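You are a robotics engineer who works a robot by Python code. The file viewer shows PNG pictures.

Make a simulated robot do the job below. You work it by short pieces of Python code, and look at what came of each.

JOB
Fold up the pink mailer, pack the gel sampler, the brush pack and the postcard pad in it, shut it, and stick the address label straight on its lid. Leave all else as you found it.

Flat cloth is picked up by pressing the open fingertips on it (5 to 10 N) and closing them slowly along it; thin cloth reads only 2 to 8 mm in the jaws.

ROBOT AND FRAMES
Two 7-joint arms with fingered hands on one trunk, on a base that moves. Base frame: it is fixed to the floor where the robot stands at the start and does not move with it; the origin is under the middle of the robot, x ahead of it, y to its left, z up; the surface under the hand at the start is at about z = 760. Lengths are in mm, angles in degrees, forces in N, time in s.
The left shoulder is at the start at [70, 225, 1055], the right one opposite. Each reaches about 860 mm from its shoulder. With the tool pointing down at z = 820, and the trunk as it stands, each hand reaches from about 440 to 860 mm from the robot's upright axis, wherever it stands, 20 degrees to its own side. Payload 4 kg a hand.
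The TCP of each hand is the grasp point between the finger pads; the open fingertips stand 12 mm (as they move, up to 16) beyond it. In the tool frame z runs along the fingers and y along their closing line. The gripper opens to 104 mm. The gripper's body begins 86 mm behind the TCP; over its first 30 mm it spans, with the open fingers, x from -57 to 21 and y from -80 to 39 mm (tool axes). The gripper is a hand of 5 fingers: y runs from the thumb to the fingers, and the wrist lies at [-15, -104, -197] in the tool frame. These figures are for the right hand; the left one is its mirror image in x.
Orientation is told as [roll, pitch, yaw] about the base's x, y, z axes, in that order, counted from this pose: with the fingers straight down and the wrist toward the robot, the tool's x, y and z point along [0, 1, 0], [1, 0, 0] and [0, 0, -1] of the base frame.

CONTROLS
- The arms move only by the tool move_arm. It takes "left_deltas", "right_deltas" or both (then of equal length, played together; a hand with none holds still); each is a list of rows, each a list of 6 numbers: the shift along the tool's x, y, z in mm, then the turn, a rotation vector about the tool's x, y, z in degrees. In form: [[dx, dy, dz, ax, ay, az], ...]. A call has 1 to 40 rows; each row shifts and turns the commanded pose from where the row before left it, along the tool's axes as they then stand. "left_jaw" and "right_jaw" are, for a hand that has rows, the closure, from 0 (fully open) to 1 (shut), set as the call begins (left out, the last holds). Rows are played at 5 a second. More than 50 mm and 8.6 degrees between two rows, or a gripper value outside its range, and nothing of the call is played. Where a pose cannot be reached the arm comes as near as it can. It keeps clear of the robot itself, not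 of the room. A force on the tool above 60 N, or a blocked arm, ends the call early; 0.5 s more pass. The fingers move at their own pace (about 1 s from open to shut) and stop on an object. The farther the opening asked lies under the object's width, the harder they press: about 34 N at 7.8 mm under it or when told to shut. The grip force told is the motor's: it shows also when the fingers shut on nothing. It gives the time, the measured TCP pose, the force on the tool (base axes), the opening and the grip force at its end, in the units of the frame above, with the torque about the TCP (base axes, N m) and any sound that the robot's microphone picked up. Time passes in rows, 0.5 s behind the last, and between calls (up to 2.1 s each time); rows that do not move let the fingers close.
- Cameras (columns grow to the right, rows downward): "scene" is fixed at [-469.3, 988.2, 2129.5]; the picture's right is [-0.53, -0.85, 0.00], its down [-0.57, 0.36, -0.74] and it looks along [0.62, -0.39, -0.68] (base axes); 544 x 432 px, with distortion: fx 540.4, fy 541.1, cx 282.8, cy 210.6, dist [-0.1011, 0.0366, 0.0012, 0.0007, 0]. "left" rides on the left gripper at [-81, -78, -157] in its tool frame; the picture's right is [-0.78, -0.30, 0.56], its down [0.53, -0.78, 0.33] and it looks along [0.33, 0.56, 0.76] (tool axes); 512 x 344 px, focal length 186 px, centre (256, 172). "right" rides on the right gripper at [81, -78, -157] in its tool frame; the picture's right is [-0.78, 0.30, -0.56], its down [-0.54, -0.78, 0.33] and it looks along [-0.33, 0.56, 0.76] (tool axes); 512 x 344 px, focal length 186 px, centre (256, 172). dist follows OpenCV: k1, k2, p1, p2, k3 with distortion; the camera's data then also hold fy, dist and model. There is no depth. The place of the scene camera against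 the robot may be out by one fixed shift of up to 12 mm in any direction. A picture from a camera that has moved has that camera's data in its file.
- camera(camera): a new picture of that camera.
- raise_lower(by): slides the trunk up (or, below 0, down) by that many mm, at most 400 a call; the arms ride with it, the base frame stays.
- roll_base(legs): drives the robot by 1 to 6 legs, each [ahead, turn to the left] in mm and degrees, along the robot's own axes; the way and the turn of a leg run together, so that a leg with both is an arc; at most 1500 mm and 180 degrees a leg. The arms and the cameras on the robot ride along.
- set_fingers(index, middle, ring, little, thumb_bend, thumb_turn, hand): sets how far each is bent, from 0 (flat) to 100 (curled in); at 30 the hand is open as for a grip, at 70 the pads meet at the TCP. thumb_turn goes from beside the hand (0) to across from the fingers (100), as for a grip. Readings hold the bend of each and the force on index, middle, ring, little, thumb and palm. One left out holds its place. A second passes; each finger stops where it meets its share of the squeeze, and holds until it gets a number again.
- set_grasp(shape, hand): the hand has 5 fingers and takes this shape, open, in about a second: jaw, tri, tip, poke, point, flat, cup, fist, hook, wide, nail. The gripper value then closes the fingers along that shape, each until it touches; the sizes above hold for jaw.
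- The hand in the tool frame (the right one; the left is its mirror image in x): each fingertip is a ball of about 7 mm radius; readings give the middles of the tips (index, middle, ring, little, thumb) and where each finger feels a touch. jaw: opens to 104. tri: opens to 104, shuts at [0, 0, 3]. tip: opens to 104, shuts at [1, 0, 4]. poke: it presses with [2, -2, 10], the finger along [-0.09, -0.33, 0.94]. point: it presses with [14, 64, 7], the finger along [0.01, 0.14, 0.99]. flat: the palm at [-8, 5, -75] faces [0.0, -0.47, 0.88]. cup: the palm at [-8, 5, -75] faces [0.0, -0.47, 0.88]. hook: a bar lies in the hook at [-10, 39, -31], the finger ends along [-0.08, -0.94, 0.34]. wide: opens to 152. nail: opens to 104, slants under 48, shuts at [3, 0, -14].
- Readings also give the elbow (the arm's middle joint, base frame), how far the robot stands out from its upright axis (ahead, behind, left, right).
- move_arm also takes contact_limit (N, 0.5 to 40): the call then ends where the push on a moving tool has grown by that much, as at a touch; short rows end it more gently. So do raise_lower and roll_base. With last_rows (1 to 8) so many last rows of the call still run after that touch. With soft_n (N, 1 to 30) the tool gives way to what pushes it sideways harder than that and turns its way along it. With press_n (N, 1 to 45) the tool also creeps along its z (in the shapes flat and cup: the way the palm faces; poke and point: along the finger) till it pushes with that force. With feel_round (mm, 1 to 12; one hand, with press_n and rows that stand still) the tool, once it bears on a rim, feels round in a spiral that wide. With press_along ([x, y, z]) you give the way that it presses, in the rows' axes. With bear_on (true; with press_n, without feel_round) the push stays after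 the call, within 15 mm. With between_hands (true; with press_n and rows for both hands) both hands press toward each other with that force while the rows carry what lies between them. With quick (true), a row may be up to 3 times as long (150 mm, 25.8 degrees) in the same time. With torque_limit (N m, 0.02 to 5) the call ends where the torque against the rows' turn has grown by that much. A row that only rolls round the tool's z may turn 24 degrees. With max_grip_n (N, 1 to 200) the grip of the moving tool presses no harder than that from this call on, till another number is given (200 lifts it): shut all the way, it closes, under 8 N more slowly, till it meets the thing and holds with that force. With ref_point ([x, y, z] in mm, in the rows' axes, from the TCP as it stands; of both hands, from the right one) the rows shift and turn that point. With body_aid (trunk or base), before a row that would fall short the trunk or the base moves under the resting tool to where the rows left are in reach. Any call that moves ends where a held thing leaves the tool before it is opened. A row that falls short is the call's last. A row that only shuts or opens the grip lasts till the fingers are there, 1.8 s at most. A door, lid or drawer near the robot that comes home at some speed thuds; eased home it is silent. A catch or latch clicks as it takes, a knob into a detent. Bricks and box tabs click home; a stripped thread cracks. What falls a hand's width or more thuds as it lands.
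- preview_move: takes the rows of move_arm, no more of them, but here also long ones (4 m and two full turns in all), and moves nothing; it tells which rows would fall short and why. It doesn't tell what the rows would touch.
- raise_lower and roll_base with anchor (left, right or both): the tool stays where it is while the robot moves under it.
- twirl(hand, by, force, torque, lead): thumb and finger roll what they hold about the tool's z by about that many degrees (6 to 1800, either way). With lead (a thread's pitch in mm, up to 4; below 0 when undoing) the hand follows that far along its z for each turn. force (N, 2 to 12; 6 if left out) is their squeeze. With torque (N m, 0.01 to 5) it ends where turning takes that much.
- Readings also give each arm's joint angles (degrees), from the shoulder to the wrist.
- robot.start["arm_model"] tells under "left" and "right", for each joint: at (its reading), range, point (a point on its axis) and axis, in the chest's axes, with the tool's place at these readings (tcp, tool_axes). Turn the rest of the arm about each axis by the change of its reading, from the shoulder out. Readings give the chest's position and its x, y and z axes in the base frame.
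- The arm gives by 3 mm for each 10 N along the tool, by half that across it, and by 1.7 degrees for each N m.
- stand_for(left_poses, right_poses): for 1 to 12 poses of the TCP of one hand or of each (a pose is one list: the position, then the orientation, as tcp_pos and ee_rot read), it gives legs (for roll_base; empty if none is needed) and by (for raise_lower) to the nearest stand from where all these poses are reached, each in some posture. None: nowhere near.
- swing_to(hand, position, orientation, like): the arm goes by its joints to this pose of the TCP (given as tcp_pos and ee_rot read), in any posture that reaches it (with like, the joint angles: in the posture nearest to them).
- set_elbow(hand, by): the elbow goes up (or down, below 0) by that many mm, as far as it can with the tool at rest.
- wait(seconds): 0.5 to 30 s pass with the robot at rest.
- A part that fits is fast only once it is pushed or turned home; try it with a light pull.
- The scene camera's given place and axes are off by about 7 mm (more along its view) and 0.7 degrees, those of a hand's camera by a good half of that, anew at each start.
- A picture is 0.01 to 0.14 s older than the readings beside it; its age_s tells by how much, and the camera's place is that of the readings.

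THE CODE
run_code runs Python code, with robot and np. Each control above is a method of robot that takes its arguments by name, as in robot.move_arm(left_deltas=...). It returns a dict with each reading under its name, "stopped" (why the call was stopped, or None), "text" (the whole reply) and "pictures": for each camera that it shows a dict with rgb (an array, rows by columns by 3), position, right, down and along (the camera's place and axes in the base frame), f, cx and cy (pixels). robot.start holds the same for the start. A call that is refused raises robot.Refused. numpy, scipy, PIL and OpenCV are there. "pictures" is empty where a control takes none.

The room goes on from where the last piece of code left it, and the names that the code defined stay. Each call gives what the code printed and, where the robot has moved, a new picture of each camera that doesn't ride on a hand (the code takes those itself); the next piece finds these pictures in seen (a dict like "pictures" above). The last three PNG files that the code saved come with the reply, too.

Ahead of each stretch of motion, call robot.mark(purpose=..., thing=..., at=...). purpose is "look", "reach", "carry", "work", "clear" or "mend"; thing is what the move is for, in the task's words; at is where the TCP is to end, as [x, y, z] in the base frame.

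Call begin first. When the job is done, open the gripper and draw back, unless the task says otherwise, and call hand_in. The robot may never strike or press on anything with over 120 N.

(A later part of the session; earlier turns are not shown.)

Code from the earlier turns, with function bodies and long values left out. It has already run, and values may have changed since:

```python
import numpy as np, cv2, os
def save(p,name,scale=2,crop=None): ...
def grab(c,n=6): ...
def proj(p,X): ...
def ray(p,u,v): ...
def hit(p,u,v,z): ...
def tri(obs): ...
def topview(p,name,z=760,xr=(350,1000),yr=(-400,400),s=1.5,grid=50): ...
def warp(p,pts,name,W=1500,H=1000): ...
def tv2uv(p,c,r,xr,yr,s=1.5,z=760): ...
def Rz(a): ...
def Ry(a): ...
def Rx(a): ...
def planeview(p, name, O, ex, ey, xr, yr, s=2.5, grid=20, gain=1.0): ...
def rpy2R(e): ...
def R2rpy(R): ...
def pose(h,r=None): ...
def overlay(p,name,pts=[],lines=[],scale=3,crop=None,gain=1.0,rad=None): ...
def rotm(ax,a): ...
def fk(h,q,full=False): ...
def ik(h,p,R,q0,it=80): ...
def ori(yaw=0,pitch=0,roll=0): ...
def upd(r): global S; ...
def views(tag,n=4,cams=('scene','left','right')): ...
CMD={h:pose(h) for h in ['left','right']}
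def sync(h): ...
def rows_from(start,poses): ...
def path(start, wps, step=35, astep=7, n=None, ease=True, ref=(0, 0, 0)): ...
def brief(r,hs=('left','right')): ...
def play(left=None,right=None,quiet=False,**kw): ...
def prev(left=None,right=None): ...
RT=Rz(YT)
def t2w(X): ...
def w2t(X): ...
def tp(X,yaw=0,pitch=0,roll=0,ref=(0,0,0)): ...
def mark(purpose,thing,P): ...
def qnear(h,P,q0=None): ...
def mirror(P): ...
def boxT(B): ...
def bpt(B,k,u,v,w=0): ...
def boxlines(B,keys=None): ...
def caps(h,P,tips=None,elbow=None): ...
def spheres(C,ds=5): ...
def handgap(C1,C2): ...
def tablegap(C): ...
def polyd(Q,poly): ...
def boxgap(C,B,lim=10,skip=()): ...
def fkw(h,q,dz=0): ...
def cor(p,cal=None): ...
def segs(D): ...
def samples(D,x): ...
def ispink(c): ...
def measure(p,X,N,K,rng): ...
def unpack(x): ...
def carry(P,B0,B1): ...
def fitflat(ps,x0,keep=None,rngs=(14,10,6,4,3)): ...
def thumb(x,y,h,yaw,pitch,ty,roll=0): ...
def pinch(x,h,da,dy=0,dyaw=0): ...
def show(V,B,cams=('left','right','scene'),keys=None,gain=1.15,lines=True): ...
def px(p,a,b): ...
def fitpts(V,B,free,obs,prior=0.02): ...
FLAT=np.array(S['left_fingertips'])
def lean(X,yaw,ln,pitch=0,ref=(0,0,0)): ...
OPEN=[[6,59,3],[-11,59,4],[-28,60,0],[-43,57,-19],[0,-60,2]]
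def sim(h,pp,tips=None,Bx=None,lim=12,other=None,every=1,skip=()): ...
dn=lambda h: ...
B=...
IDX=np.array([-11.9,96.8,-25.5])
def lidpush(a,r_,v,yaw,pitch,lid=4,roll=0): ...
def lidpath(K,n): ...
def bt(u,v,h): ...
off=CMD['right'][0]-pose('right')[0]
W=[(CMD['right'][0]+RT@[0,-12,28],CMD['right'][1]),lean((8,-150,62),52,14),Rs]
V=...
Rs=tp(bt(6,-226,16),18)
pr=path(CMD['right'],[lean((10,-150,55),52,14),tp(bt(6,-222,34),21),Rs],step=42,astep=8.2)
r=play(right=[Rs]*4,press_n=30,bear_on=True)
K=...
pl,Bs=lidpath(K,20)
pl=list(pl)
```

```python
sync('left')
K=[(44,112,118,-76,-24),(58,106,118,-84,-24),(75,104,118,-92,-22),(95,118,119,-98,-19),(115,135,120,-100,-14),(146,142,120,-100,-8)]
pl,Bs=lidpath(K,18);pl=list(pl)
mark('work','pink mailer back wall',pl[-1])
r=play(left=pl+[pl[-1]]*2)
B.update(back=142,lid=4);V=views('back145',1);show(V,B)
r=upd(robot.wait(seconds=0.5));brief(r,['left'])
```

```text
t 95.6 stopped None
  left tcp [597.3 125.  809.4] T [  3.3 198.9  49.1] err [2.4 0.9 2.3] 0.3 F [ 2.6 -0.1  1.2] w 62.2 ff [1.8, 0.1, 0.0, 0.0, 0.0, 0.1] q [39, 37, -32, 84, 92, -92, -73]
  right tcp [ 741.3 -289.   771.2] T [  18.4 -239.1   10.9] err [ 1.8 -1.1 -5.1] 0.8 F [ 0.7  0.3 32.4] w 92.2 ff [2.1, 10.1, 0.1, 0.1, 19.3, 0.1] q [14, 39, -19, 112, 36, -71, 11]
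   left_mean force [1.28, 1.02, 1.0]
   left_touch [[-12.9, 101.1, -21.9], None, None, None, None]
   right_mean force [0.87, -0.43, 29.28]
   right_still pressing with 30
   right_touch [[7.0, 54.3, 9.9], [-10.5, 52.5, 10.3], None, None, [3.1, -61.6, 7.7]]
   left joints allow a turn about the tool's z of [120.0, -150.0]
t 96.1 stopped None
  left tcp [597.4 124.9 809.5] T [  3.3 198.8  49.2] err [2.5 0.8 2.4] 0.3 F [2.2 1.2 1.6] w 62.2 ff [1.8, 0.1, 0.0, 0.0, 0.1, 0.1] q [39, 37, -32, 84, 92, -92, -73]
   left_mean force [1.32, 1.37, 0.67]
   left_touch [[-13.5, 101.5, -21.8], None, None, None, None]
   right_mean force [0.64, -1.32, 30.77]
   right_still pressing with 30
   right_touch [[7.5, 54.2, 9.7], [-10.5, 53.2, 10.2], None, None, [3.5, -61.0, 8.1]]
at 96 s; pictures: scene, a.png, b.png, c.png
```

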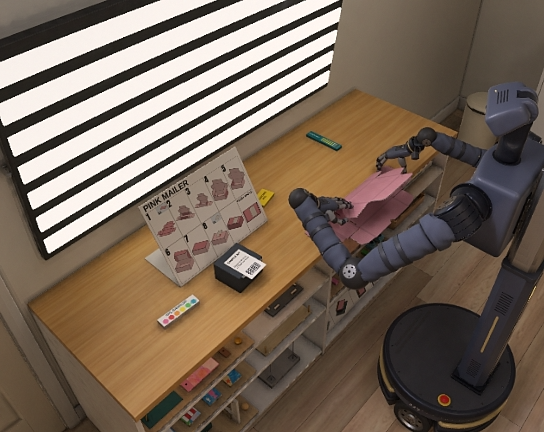

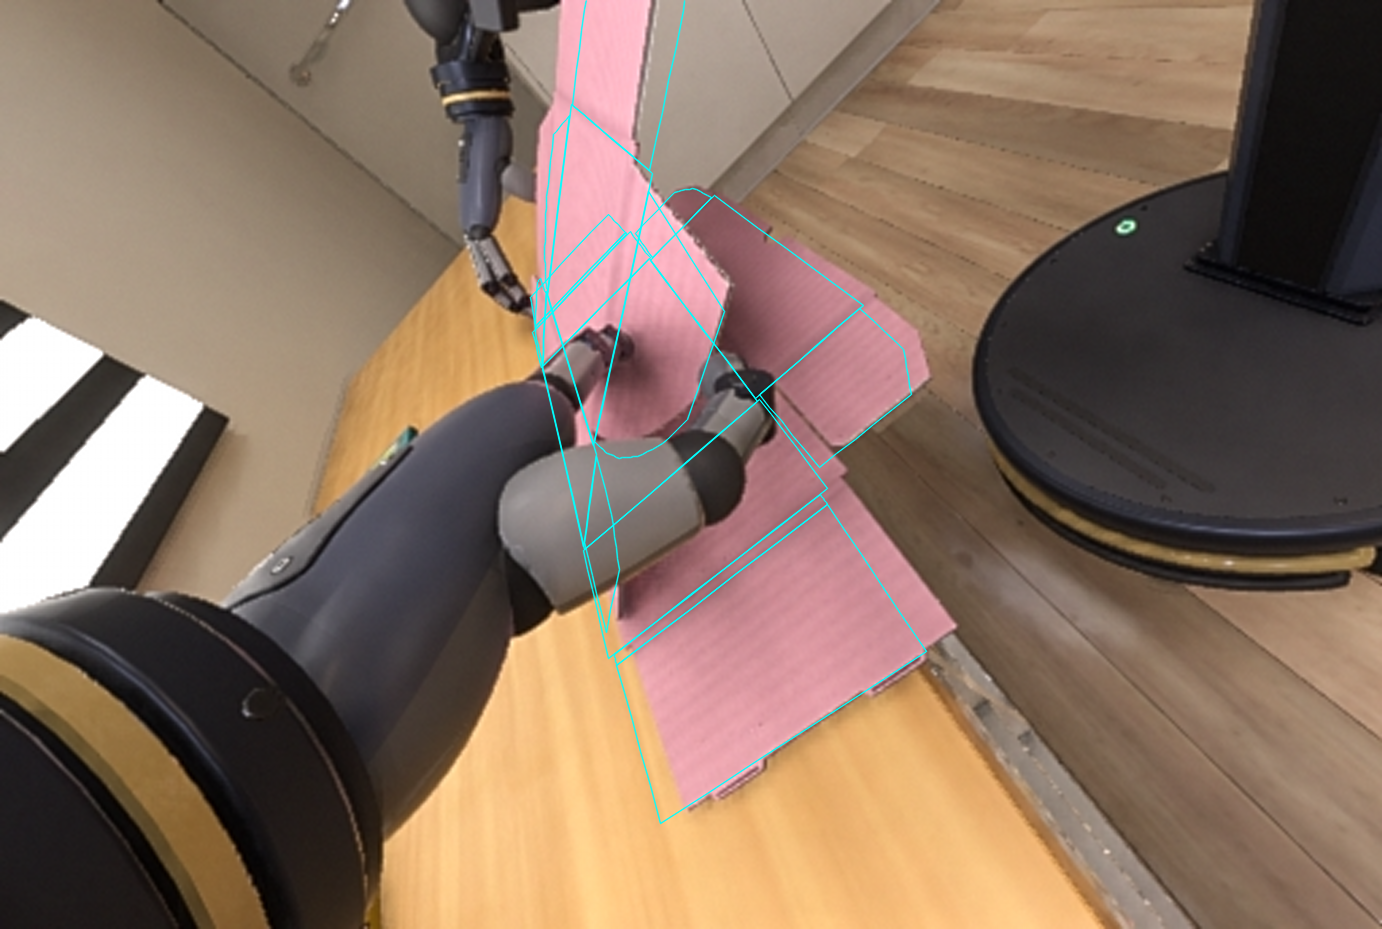

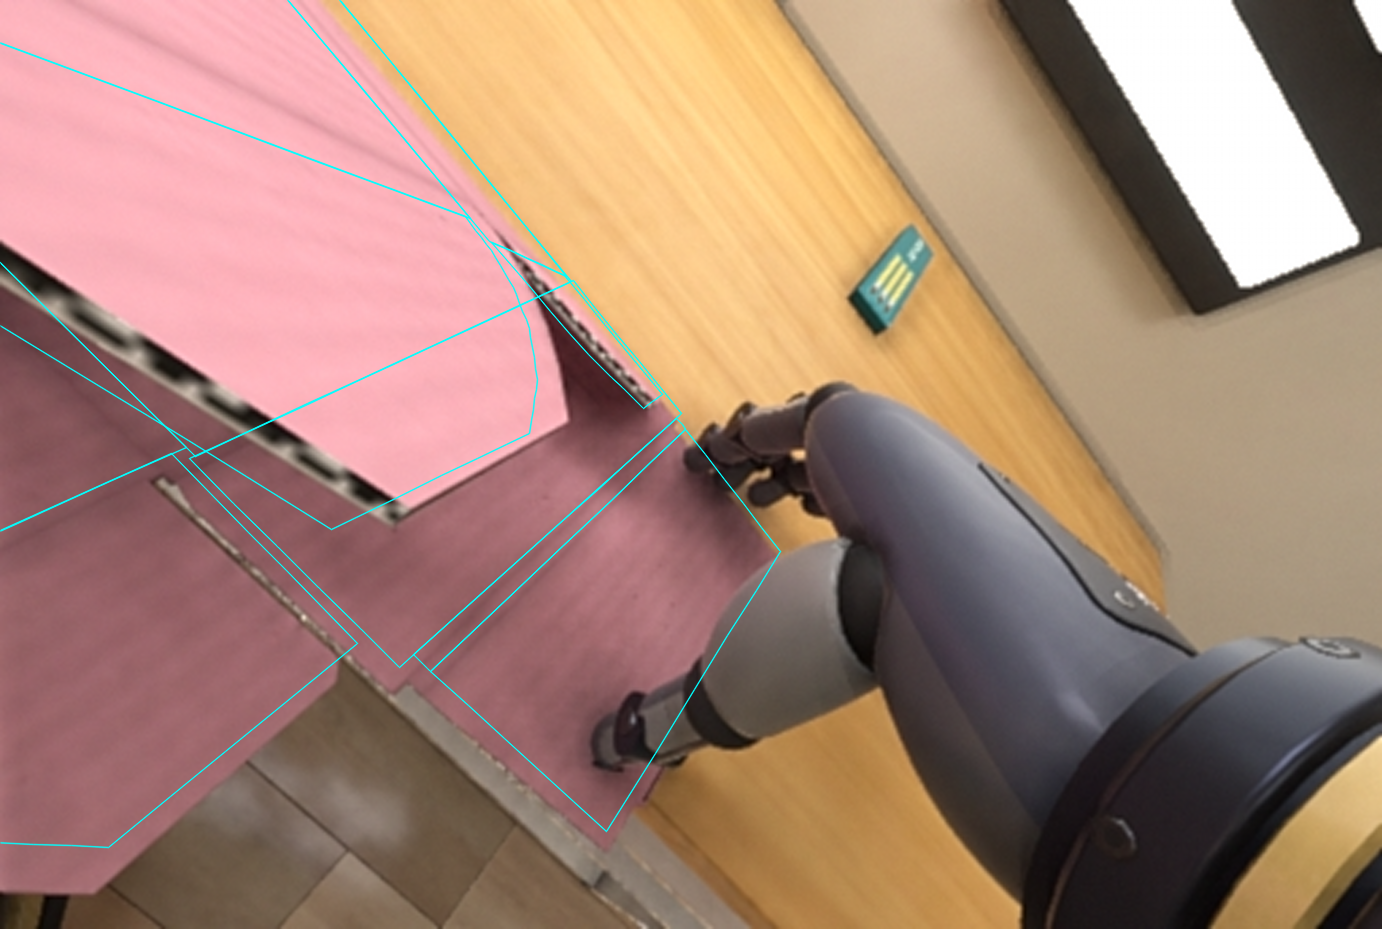

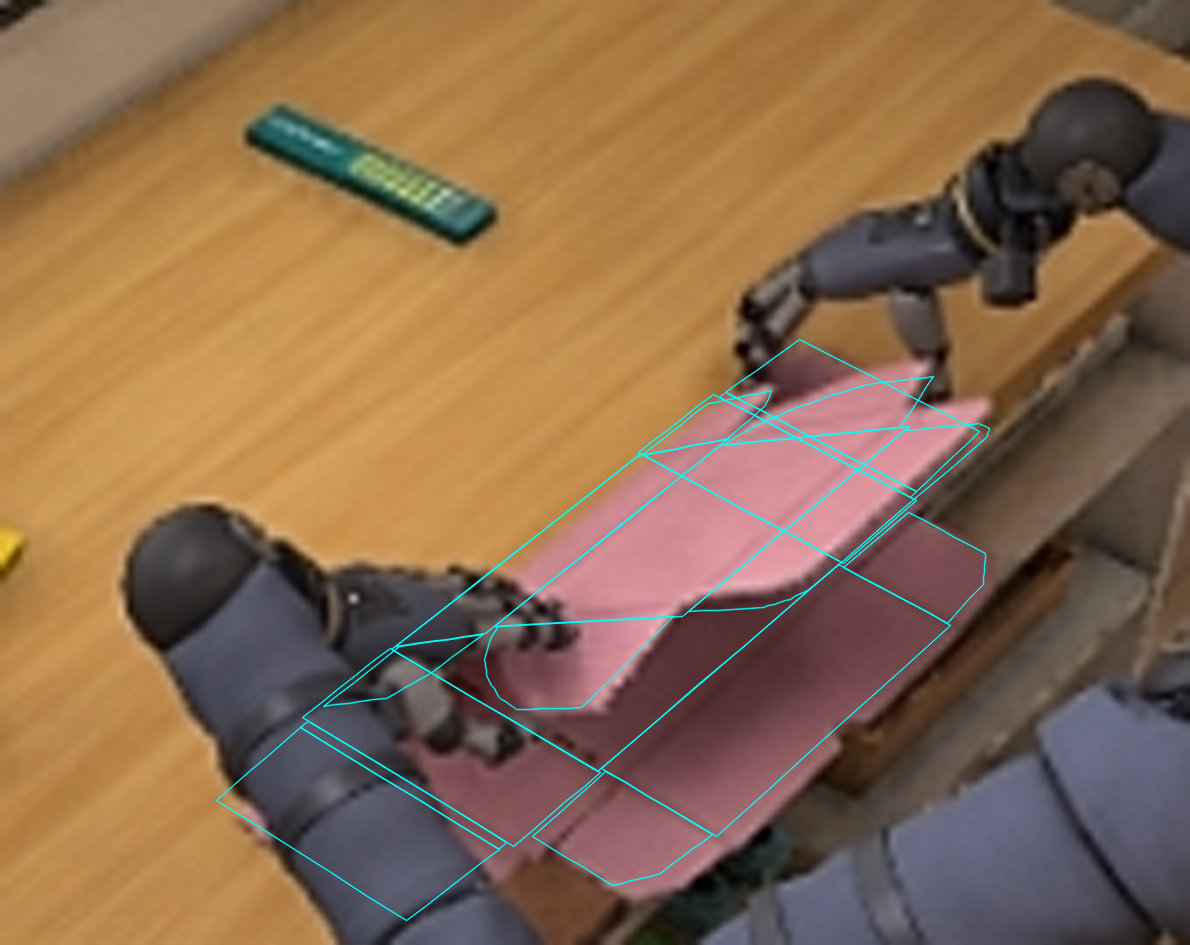

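```python
B=fitpts(V,B,['x','y','yaw','back','lid','wingL'],[('left','innerL',-63,263.5,957,629),('left','innerL',63,263.5,688,808),('left','sideL',-70.3,186,846,468),('left','front',-142.4,109.8,876,293),('left','earFL',-124,174,929,378),('left','wingL',248,165,731,284),('left','lid',273,100,636,141),
('right','wingR',248,-165,396,520),('right','wingR',202,-165,568,420),('right','sideR',-70.3,-186,396,693),('right','innerR',-63,-263.5,608,850),('right','earFR',-124,-174,95,892),('scene','wingR',248,-165,925,360)])
```

```text
{'x': 7.8, 'y': -14.2, 'yaw': -0.3, 'back': 132.9, 'lid': 12.9, 'wingL': 22.5} res [-1.4, -3.7, -1.0, -2.0, -0.4, -1.2, -0.7, -2.7, -0.8, -3.1, 0.0, -0.7, 0.4, 4.2, -0.4, -0.8, -0.2, -0.1, -1.0, -0.3, -0.1, -0.0, 0.1, -0.2, 1.5, -0.2]
at 96 s; pictures: none, as the robot has not moved
```

```python
obs=[('left','innerL',-63,263.5,957,629),('left','innerL',63,263.5,688,808),('left','sideL',-70.3,186,846,468),('left','front',-142.4,109.8,876,293),('left','earFL',-124,174,929,378),('left','wingL',248,165,731,284),('left','lid',273,100,636,141),
('right','wingR',248,-165,396,520),('right','wingR',202,-165,568,420),('right','sideR',-70.3,-186,396,693),('right','innerR',-63,-263.5,608,850),('right','earFR',-124,-174,95,892),('scene','wingR',248,-165,925,360),('right','back',143,-105,500,234),('right','earBR',124,-174,650,405)]
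B2=fitpts(V,B,['x','y','z','yaw','roll','pitch','back','lid','wingL','sideL','sideR'],obs);show(V,B2)
```

```text
{'x': 8.0, 'y': -14.4, 'z': 0.5, 'yaw': -0.5, 'roll': 0.1, 'pitch': -0.6, 'back': 132.3, 'lid': 12.6, 'wingL': 23.8, 'sideL': -1.4, 'sideR': 1.3} res [-1.0, -1.6, 0.4, -1.9, 0.3, 0.7, -0.2, -0.9, -0.6, -1.3, -0.0, -0.1, -0.5, 4.8, 0.0, -0.3, -0.6, 0.8, -1.8, 0.1, -0.3, 1.1, 0.7, -1.6, 1.4, -0.2, -3.1, -8.3, 2.3, -0.1]
at 96 s; pictures: a.png, b.png, c.png
```

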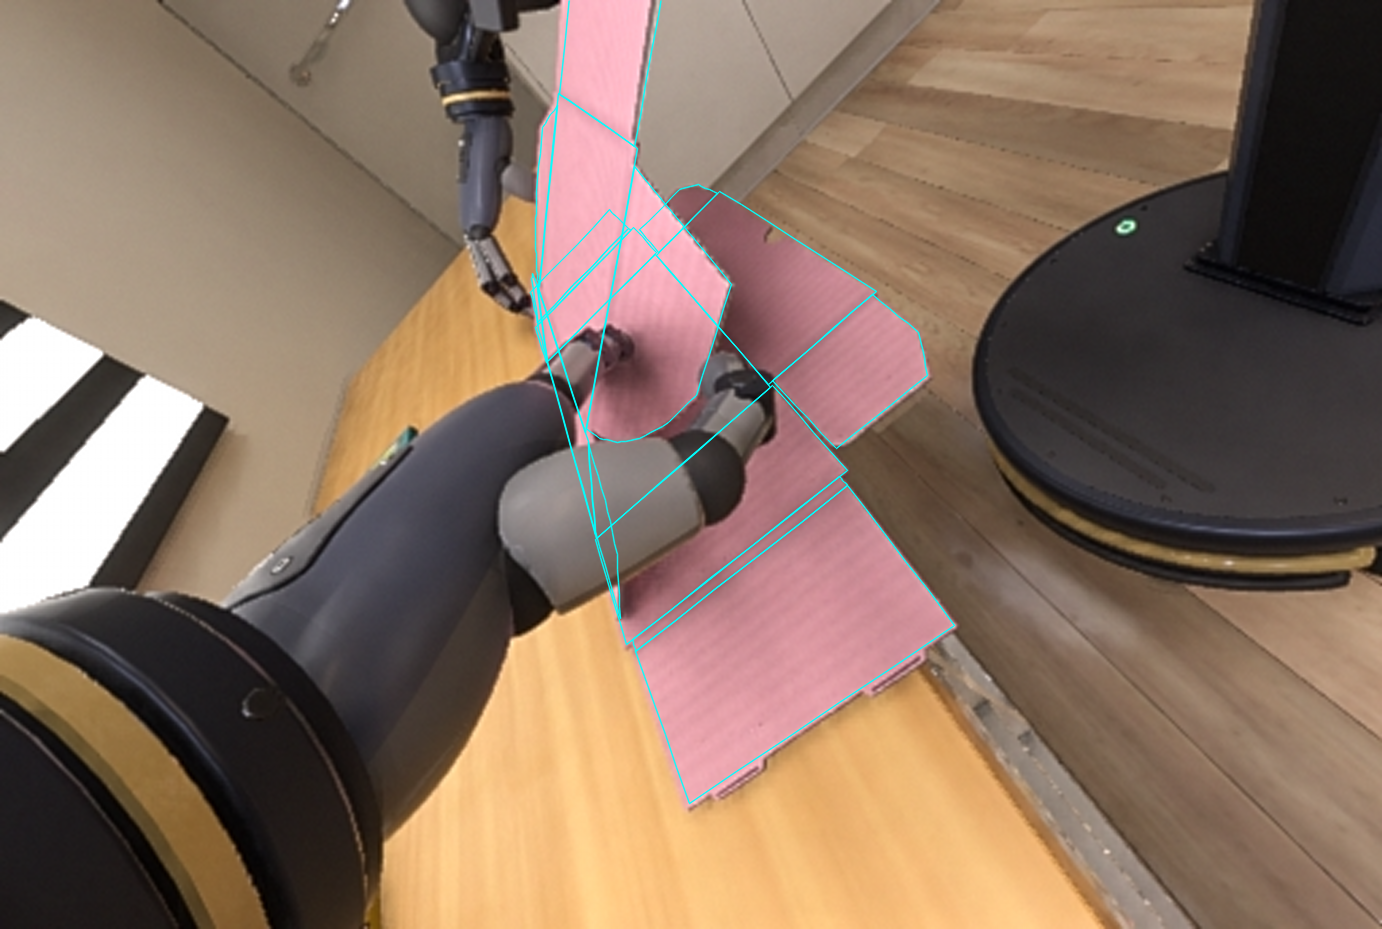

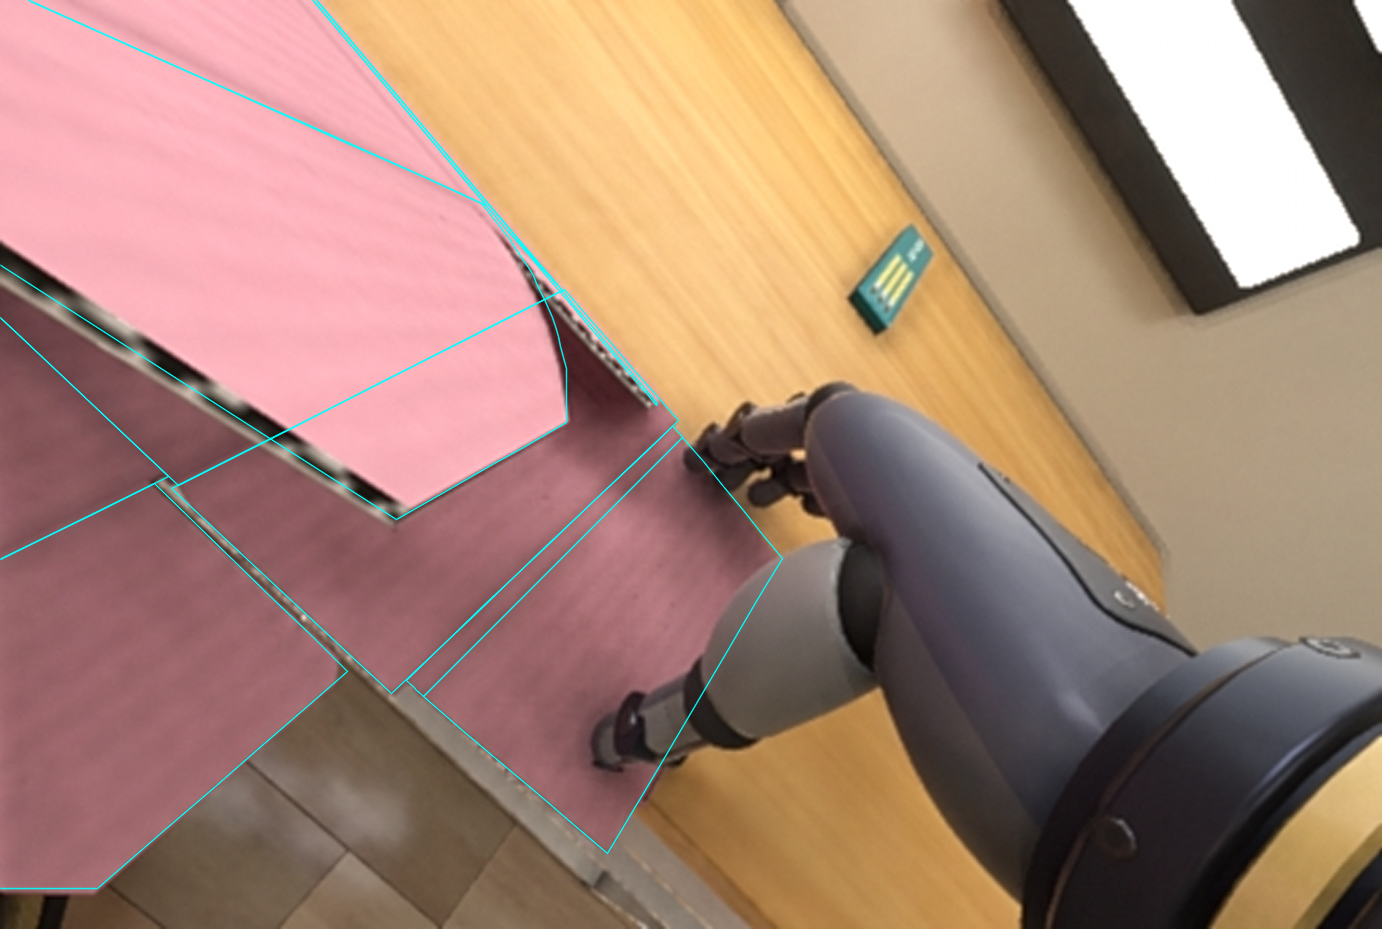

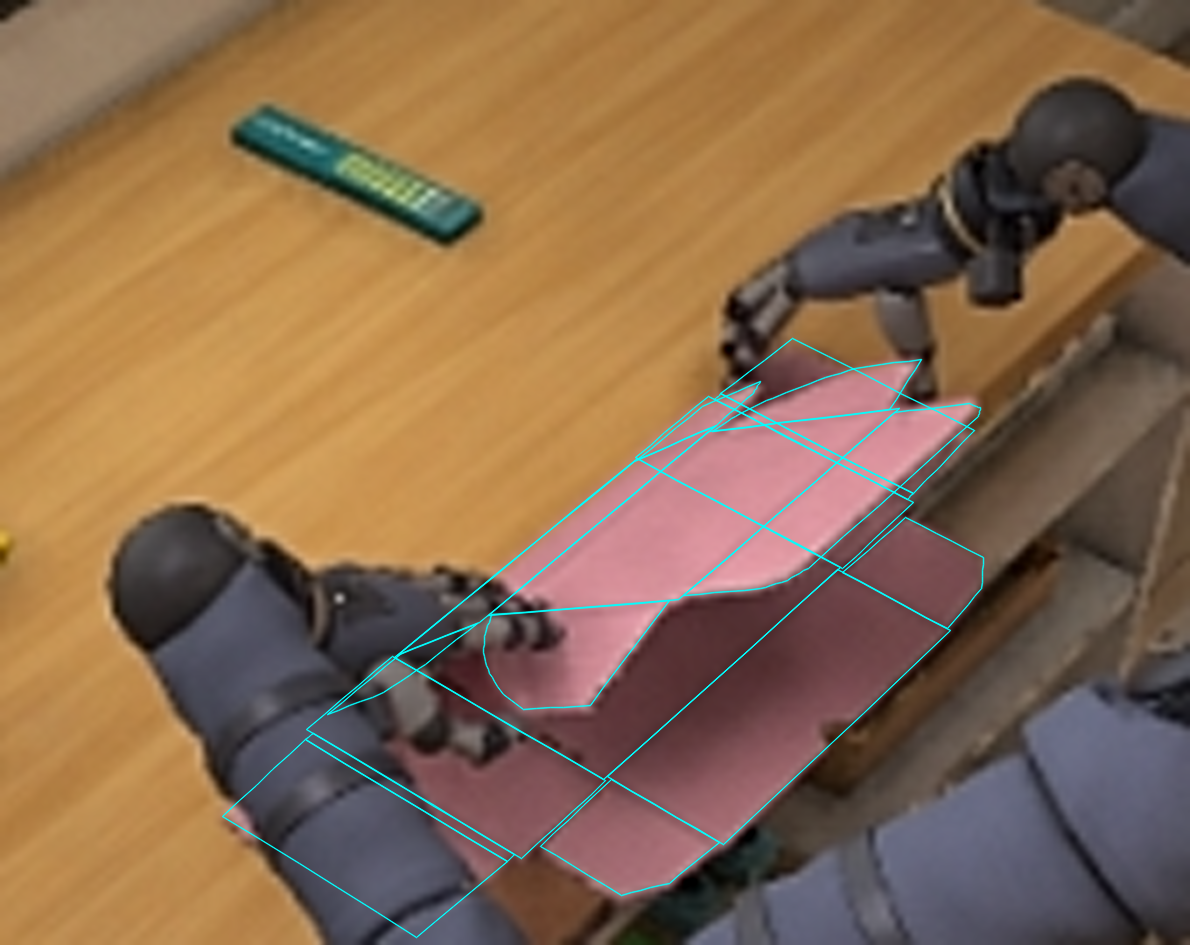

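```python
B.update(x=8,y=-14.4,yaw=-0.4)
X=w2t(pose('left')[0]+pose('left')[1]@IDX);print(X)
K=[(136,128,120,-100,-8),(141,110,117,-100,-7),(150,104,116,-100,-6),(160,104,116,-100,-5)]
pl,Bs=lidpath(K,7);pl=list(pl);sim('left',pl,FLAT,list(Bs),8,every=2)
mark('work','pink mailer back wall',pl[-1])
r=play(left=pl+[pl[-1]]*2)
V=views('back156',1,('left','right'))
K=[(160,104,116,-100,-5),(135,106,117,-100,-10),(105,106,118,-98,-16),(78,106,120,-93,-20)]
pl,_=lidpath(K,11);pl=list(pl)[1:]
mark('clear','pink mailer back wall',pl[-1])
r=play(left=pl+[pl[-1]])
B.update(back=155,lid=6);overlay(cor(V['right']),'d.png',lines=boxlines(B),scale=2.7)
B.update(back=88,lid=2);V=views('backrel2',1);show(V,B,cams=('left','right'))
```

```text
[-24.29899257 110.08778195  88.28673497]
0 [ 17 195  57] [ 43  37 -36  81  94 -90 -74] e0 tab 82.9 f1 wingL/f0:5.4 
2 [ 24 192  40] [ 46  37 -43  78  96 -86 -76] e0 tab 64.4 f1 lid/f1:7.8 wingL/f0:4.5 wingL/f1:7.8 
4 [ 19 192  25] [ 46  39 -47  78  97 -83 -76] e0 tab 47.9 f1 lid/f1:4.4 wingL/f0:4.2 wingL/f1:4.4 
6 [ 10 192  11] [ 46  40 -49  80  97 -80 -76] e0 tab 31.7 f1 back/f1:5.3 lid/f1:0.5 wingL/f1:0.6 wingL/f0:4.2 
t 98.4 stopped None
  left tcp [606.6 124.7 779. ] T [ 12.1 195.9  18.7] err [2.  3.4 7.9] 2.7 F [3.5 5.1 9. ] w 64.0 ff [3.9, 6.7, 0.1, 0.0, 0.0, 0.0] q [39, 34, -34, 79, 90, -89, -77]
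  right tcp [ 740.3 -287.8  772.2] T [  17.8 -237.7   11.9] err [ 1.2  0.4 -4.1] 0.7 F [-0.3 -1.5 30.3] w 92.1 ff [2.1, 10.1, 0.0, 0.0, 18.9, 0.1] q [14, 39, -19, 112, 36, -71, 11]
   left_mean force [2.01, 5.62, 10.35]
   left_touch [[-11.5, 100.5, -23.9], [12.0, 108.1, -19.7], None, None, None]
   right_mean force [0.11, -1.09, 29.88]
   right_still pressing with 30
   right_touch [[6.9, 55.2, 10.1], [-11.3, 53.4, 9.2], None, None, [1.5, -61.2, 8.5]]
   left joints allow a turn about the tool's z of [110.0, -170.0]
t 103.0 stopped None
  left tcp [717.3 149.9 809.5] T [125.3 187.2  49.2] err [2.1 0.8 1.5] 0.1 F [ 0.3 -0.2  0.4] w 59.6 ff [0.0, 0.0, 0.1, 0.0, 0.1, 0.0] q [58, 20, -31, 37, 93, -92, -93]
  right tcp [ 740.8 -287.8  772.3] T [  18.3 -237.8   12. ] err [ 1.7  0.2 -4. ] 0.8 F [-0.2  0.1 30.5] w 92.9 ff [0.9, 12.5, 0.0, 0.1, 18.6, 0.1] q [14, 39, -19, 112, 36, -71, 11]
   right_still pressing with 30
   right_touch [[6.8, 53.1, 10.2], [-9.9, 52.9, 10.0], None, None, [2.6, -60.1, 8.3]]
   left joints allow a turn about the tool's z of [10.0, -230.0]
at 103 s; pictures: scene, d.png, a.png, b.png
```

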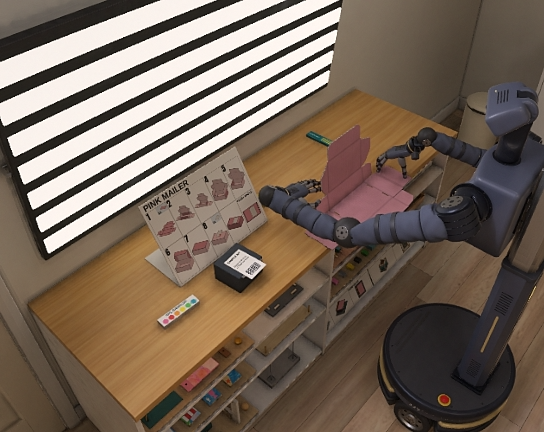

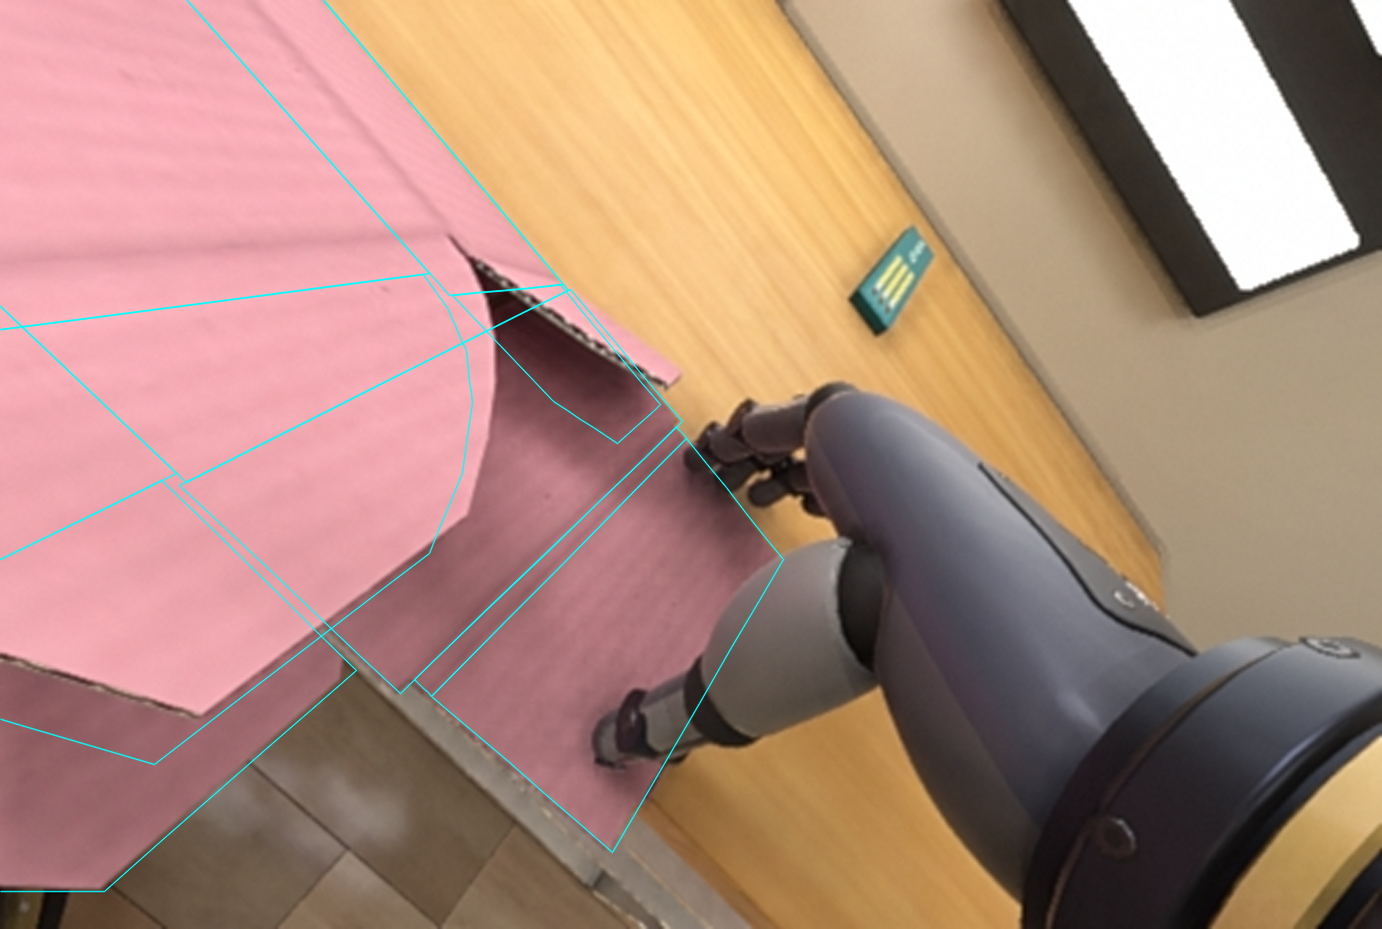

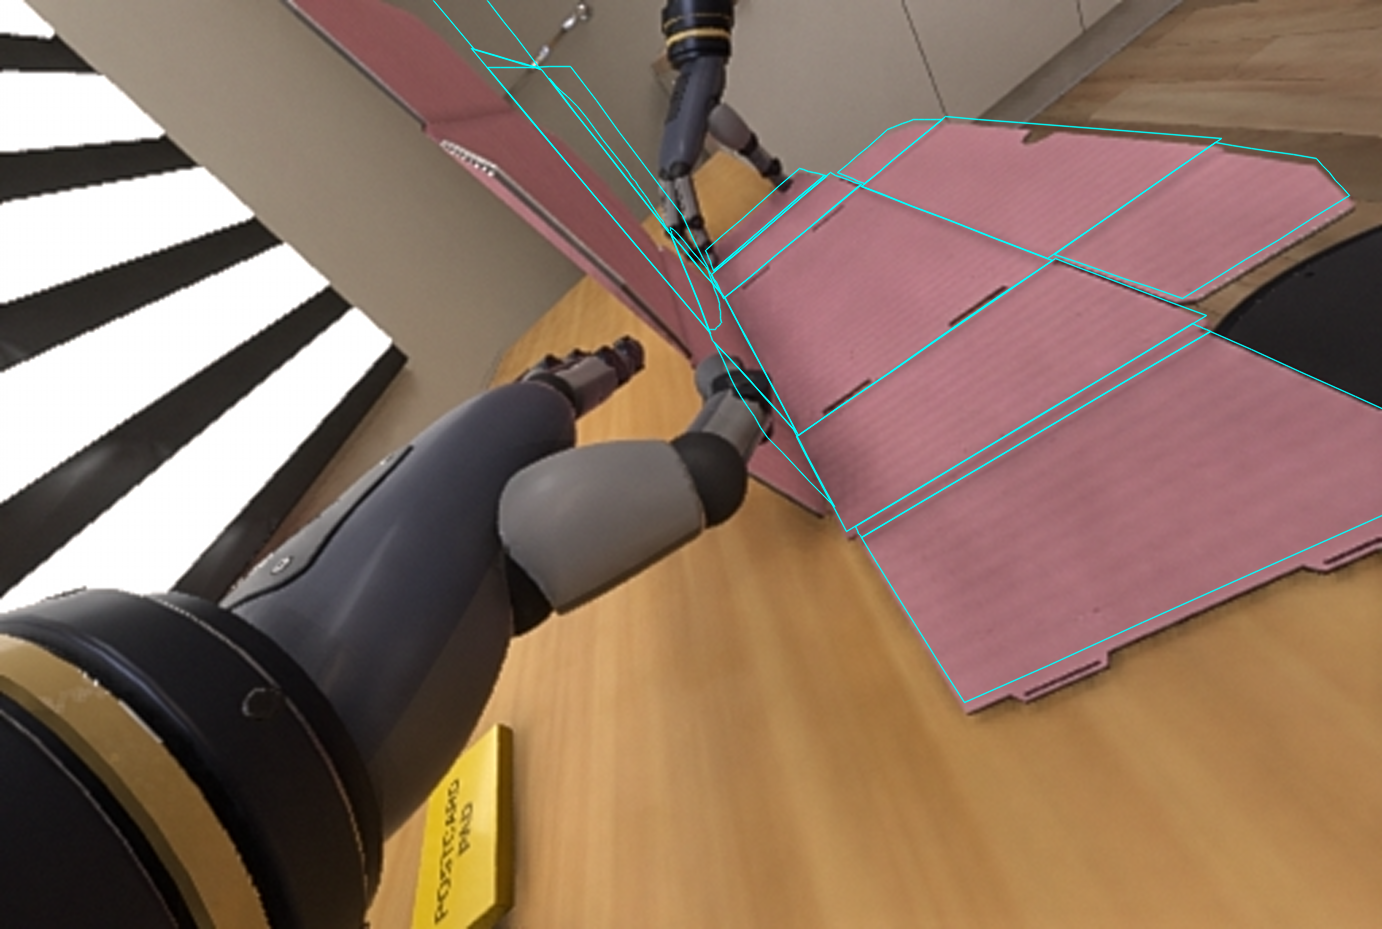

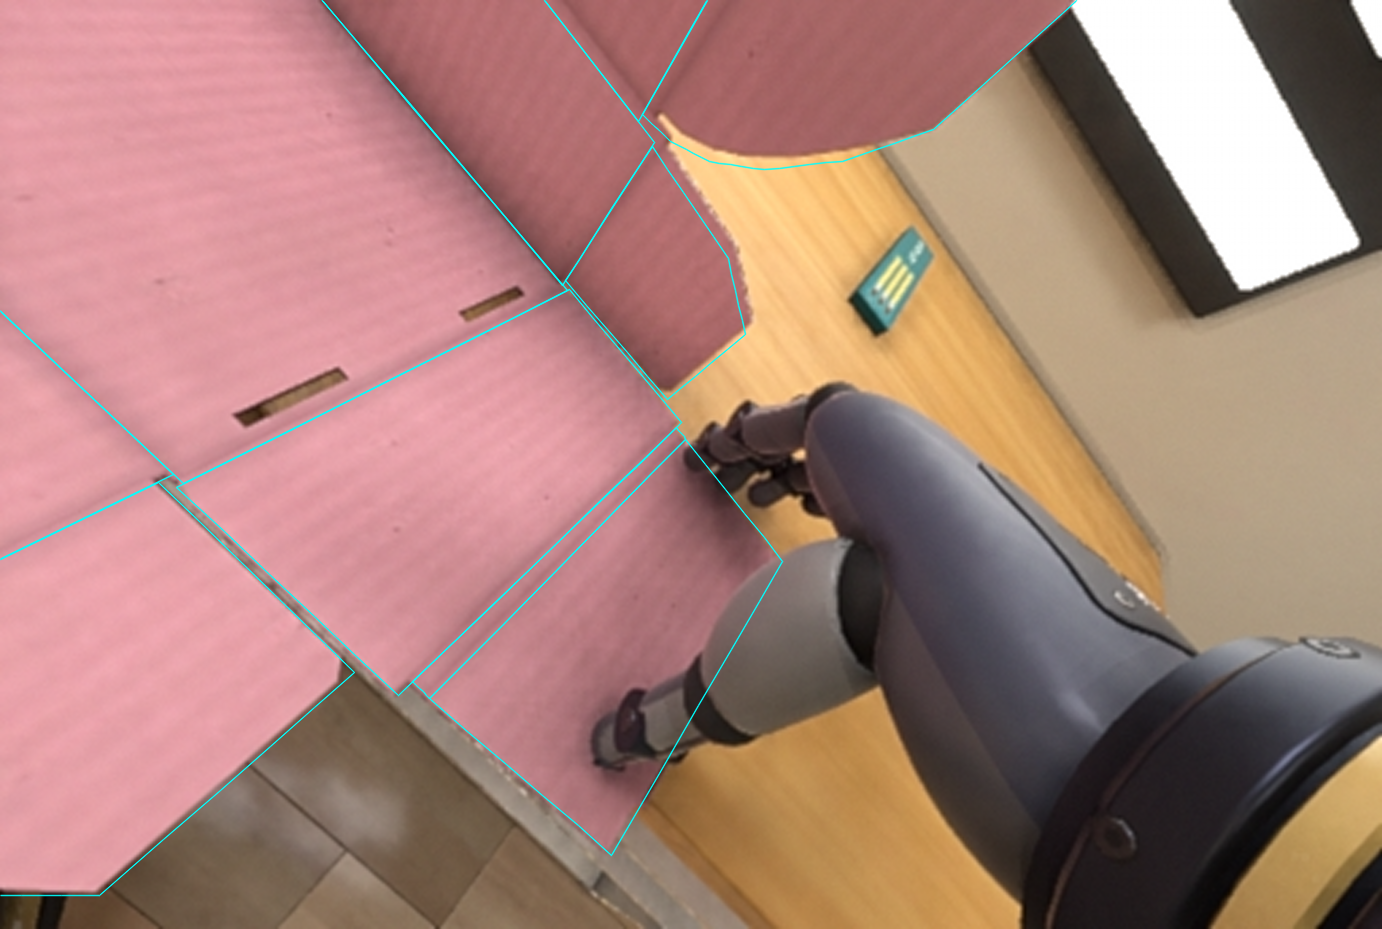

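```python
V=views('backrel2b',3);show(V,B,cams=('left','right','scene'),lines=False)
obs=[('left','innerL',63,263.5,967,711),('left','sideL',70.3,186,851,539),('left','front',-142.4,109.8,1221,144),('left','earFL',-124,174,1353,204),('left','wingL',248,165,493,172),('left','lid',275,99,424,126),('left','lid',143,103,691,357),('left','earBL',73,174,823,516),
('right','sideR',-70.3,-186,396,693),('right','innerR',-63,-263.5,608,850),('right','earFR',-124,-174,97,890),('right','wingR',202,-165,932,128),('right','back',142,-103,659,116),('right','earBR',124,-174,751,322),('right','earBR',73,-174,667,392),('right','base',-50,-109,245,426),('right','base',50,-109,524,296)]
B=fitpts(V,B,['x','y','yaw','back','lid','wingL','earBL','earBR','front'],obs);show(V,B)
```

```text
{'x': 7.9, 'y': -12.8, 'yaw': -0.4, 'back': 76.1, 'lid': 7.1, 'wingL': 15.2, 'earBL': -5.2, 'earBR': -0.8, 'front': -2.4} res [0.2, -1.3, -1.3, -1.9, 1.5, 0.4, 0.5, -0.7, -4.1, -0.9, 0.7, 0.0, -1.4, -0.5, 0.4, 0.6, -1.1, -0.6, -0.1, 0.5, -0.4, -1.3, 2.1, -2.4, 0.5, 0.6, 1.0, -0.6, -0.3, 0.9, 2.0, 0.2, 0.4, -0.0]
at 103 s; pictures: a.png, b.png, c.png
```

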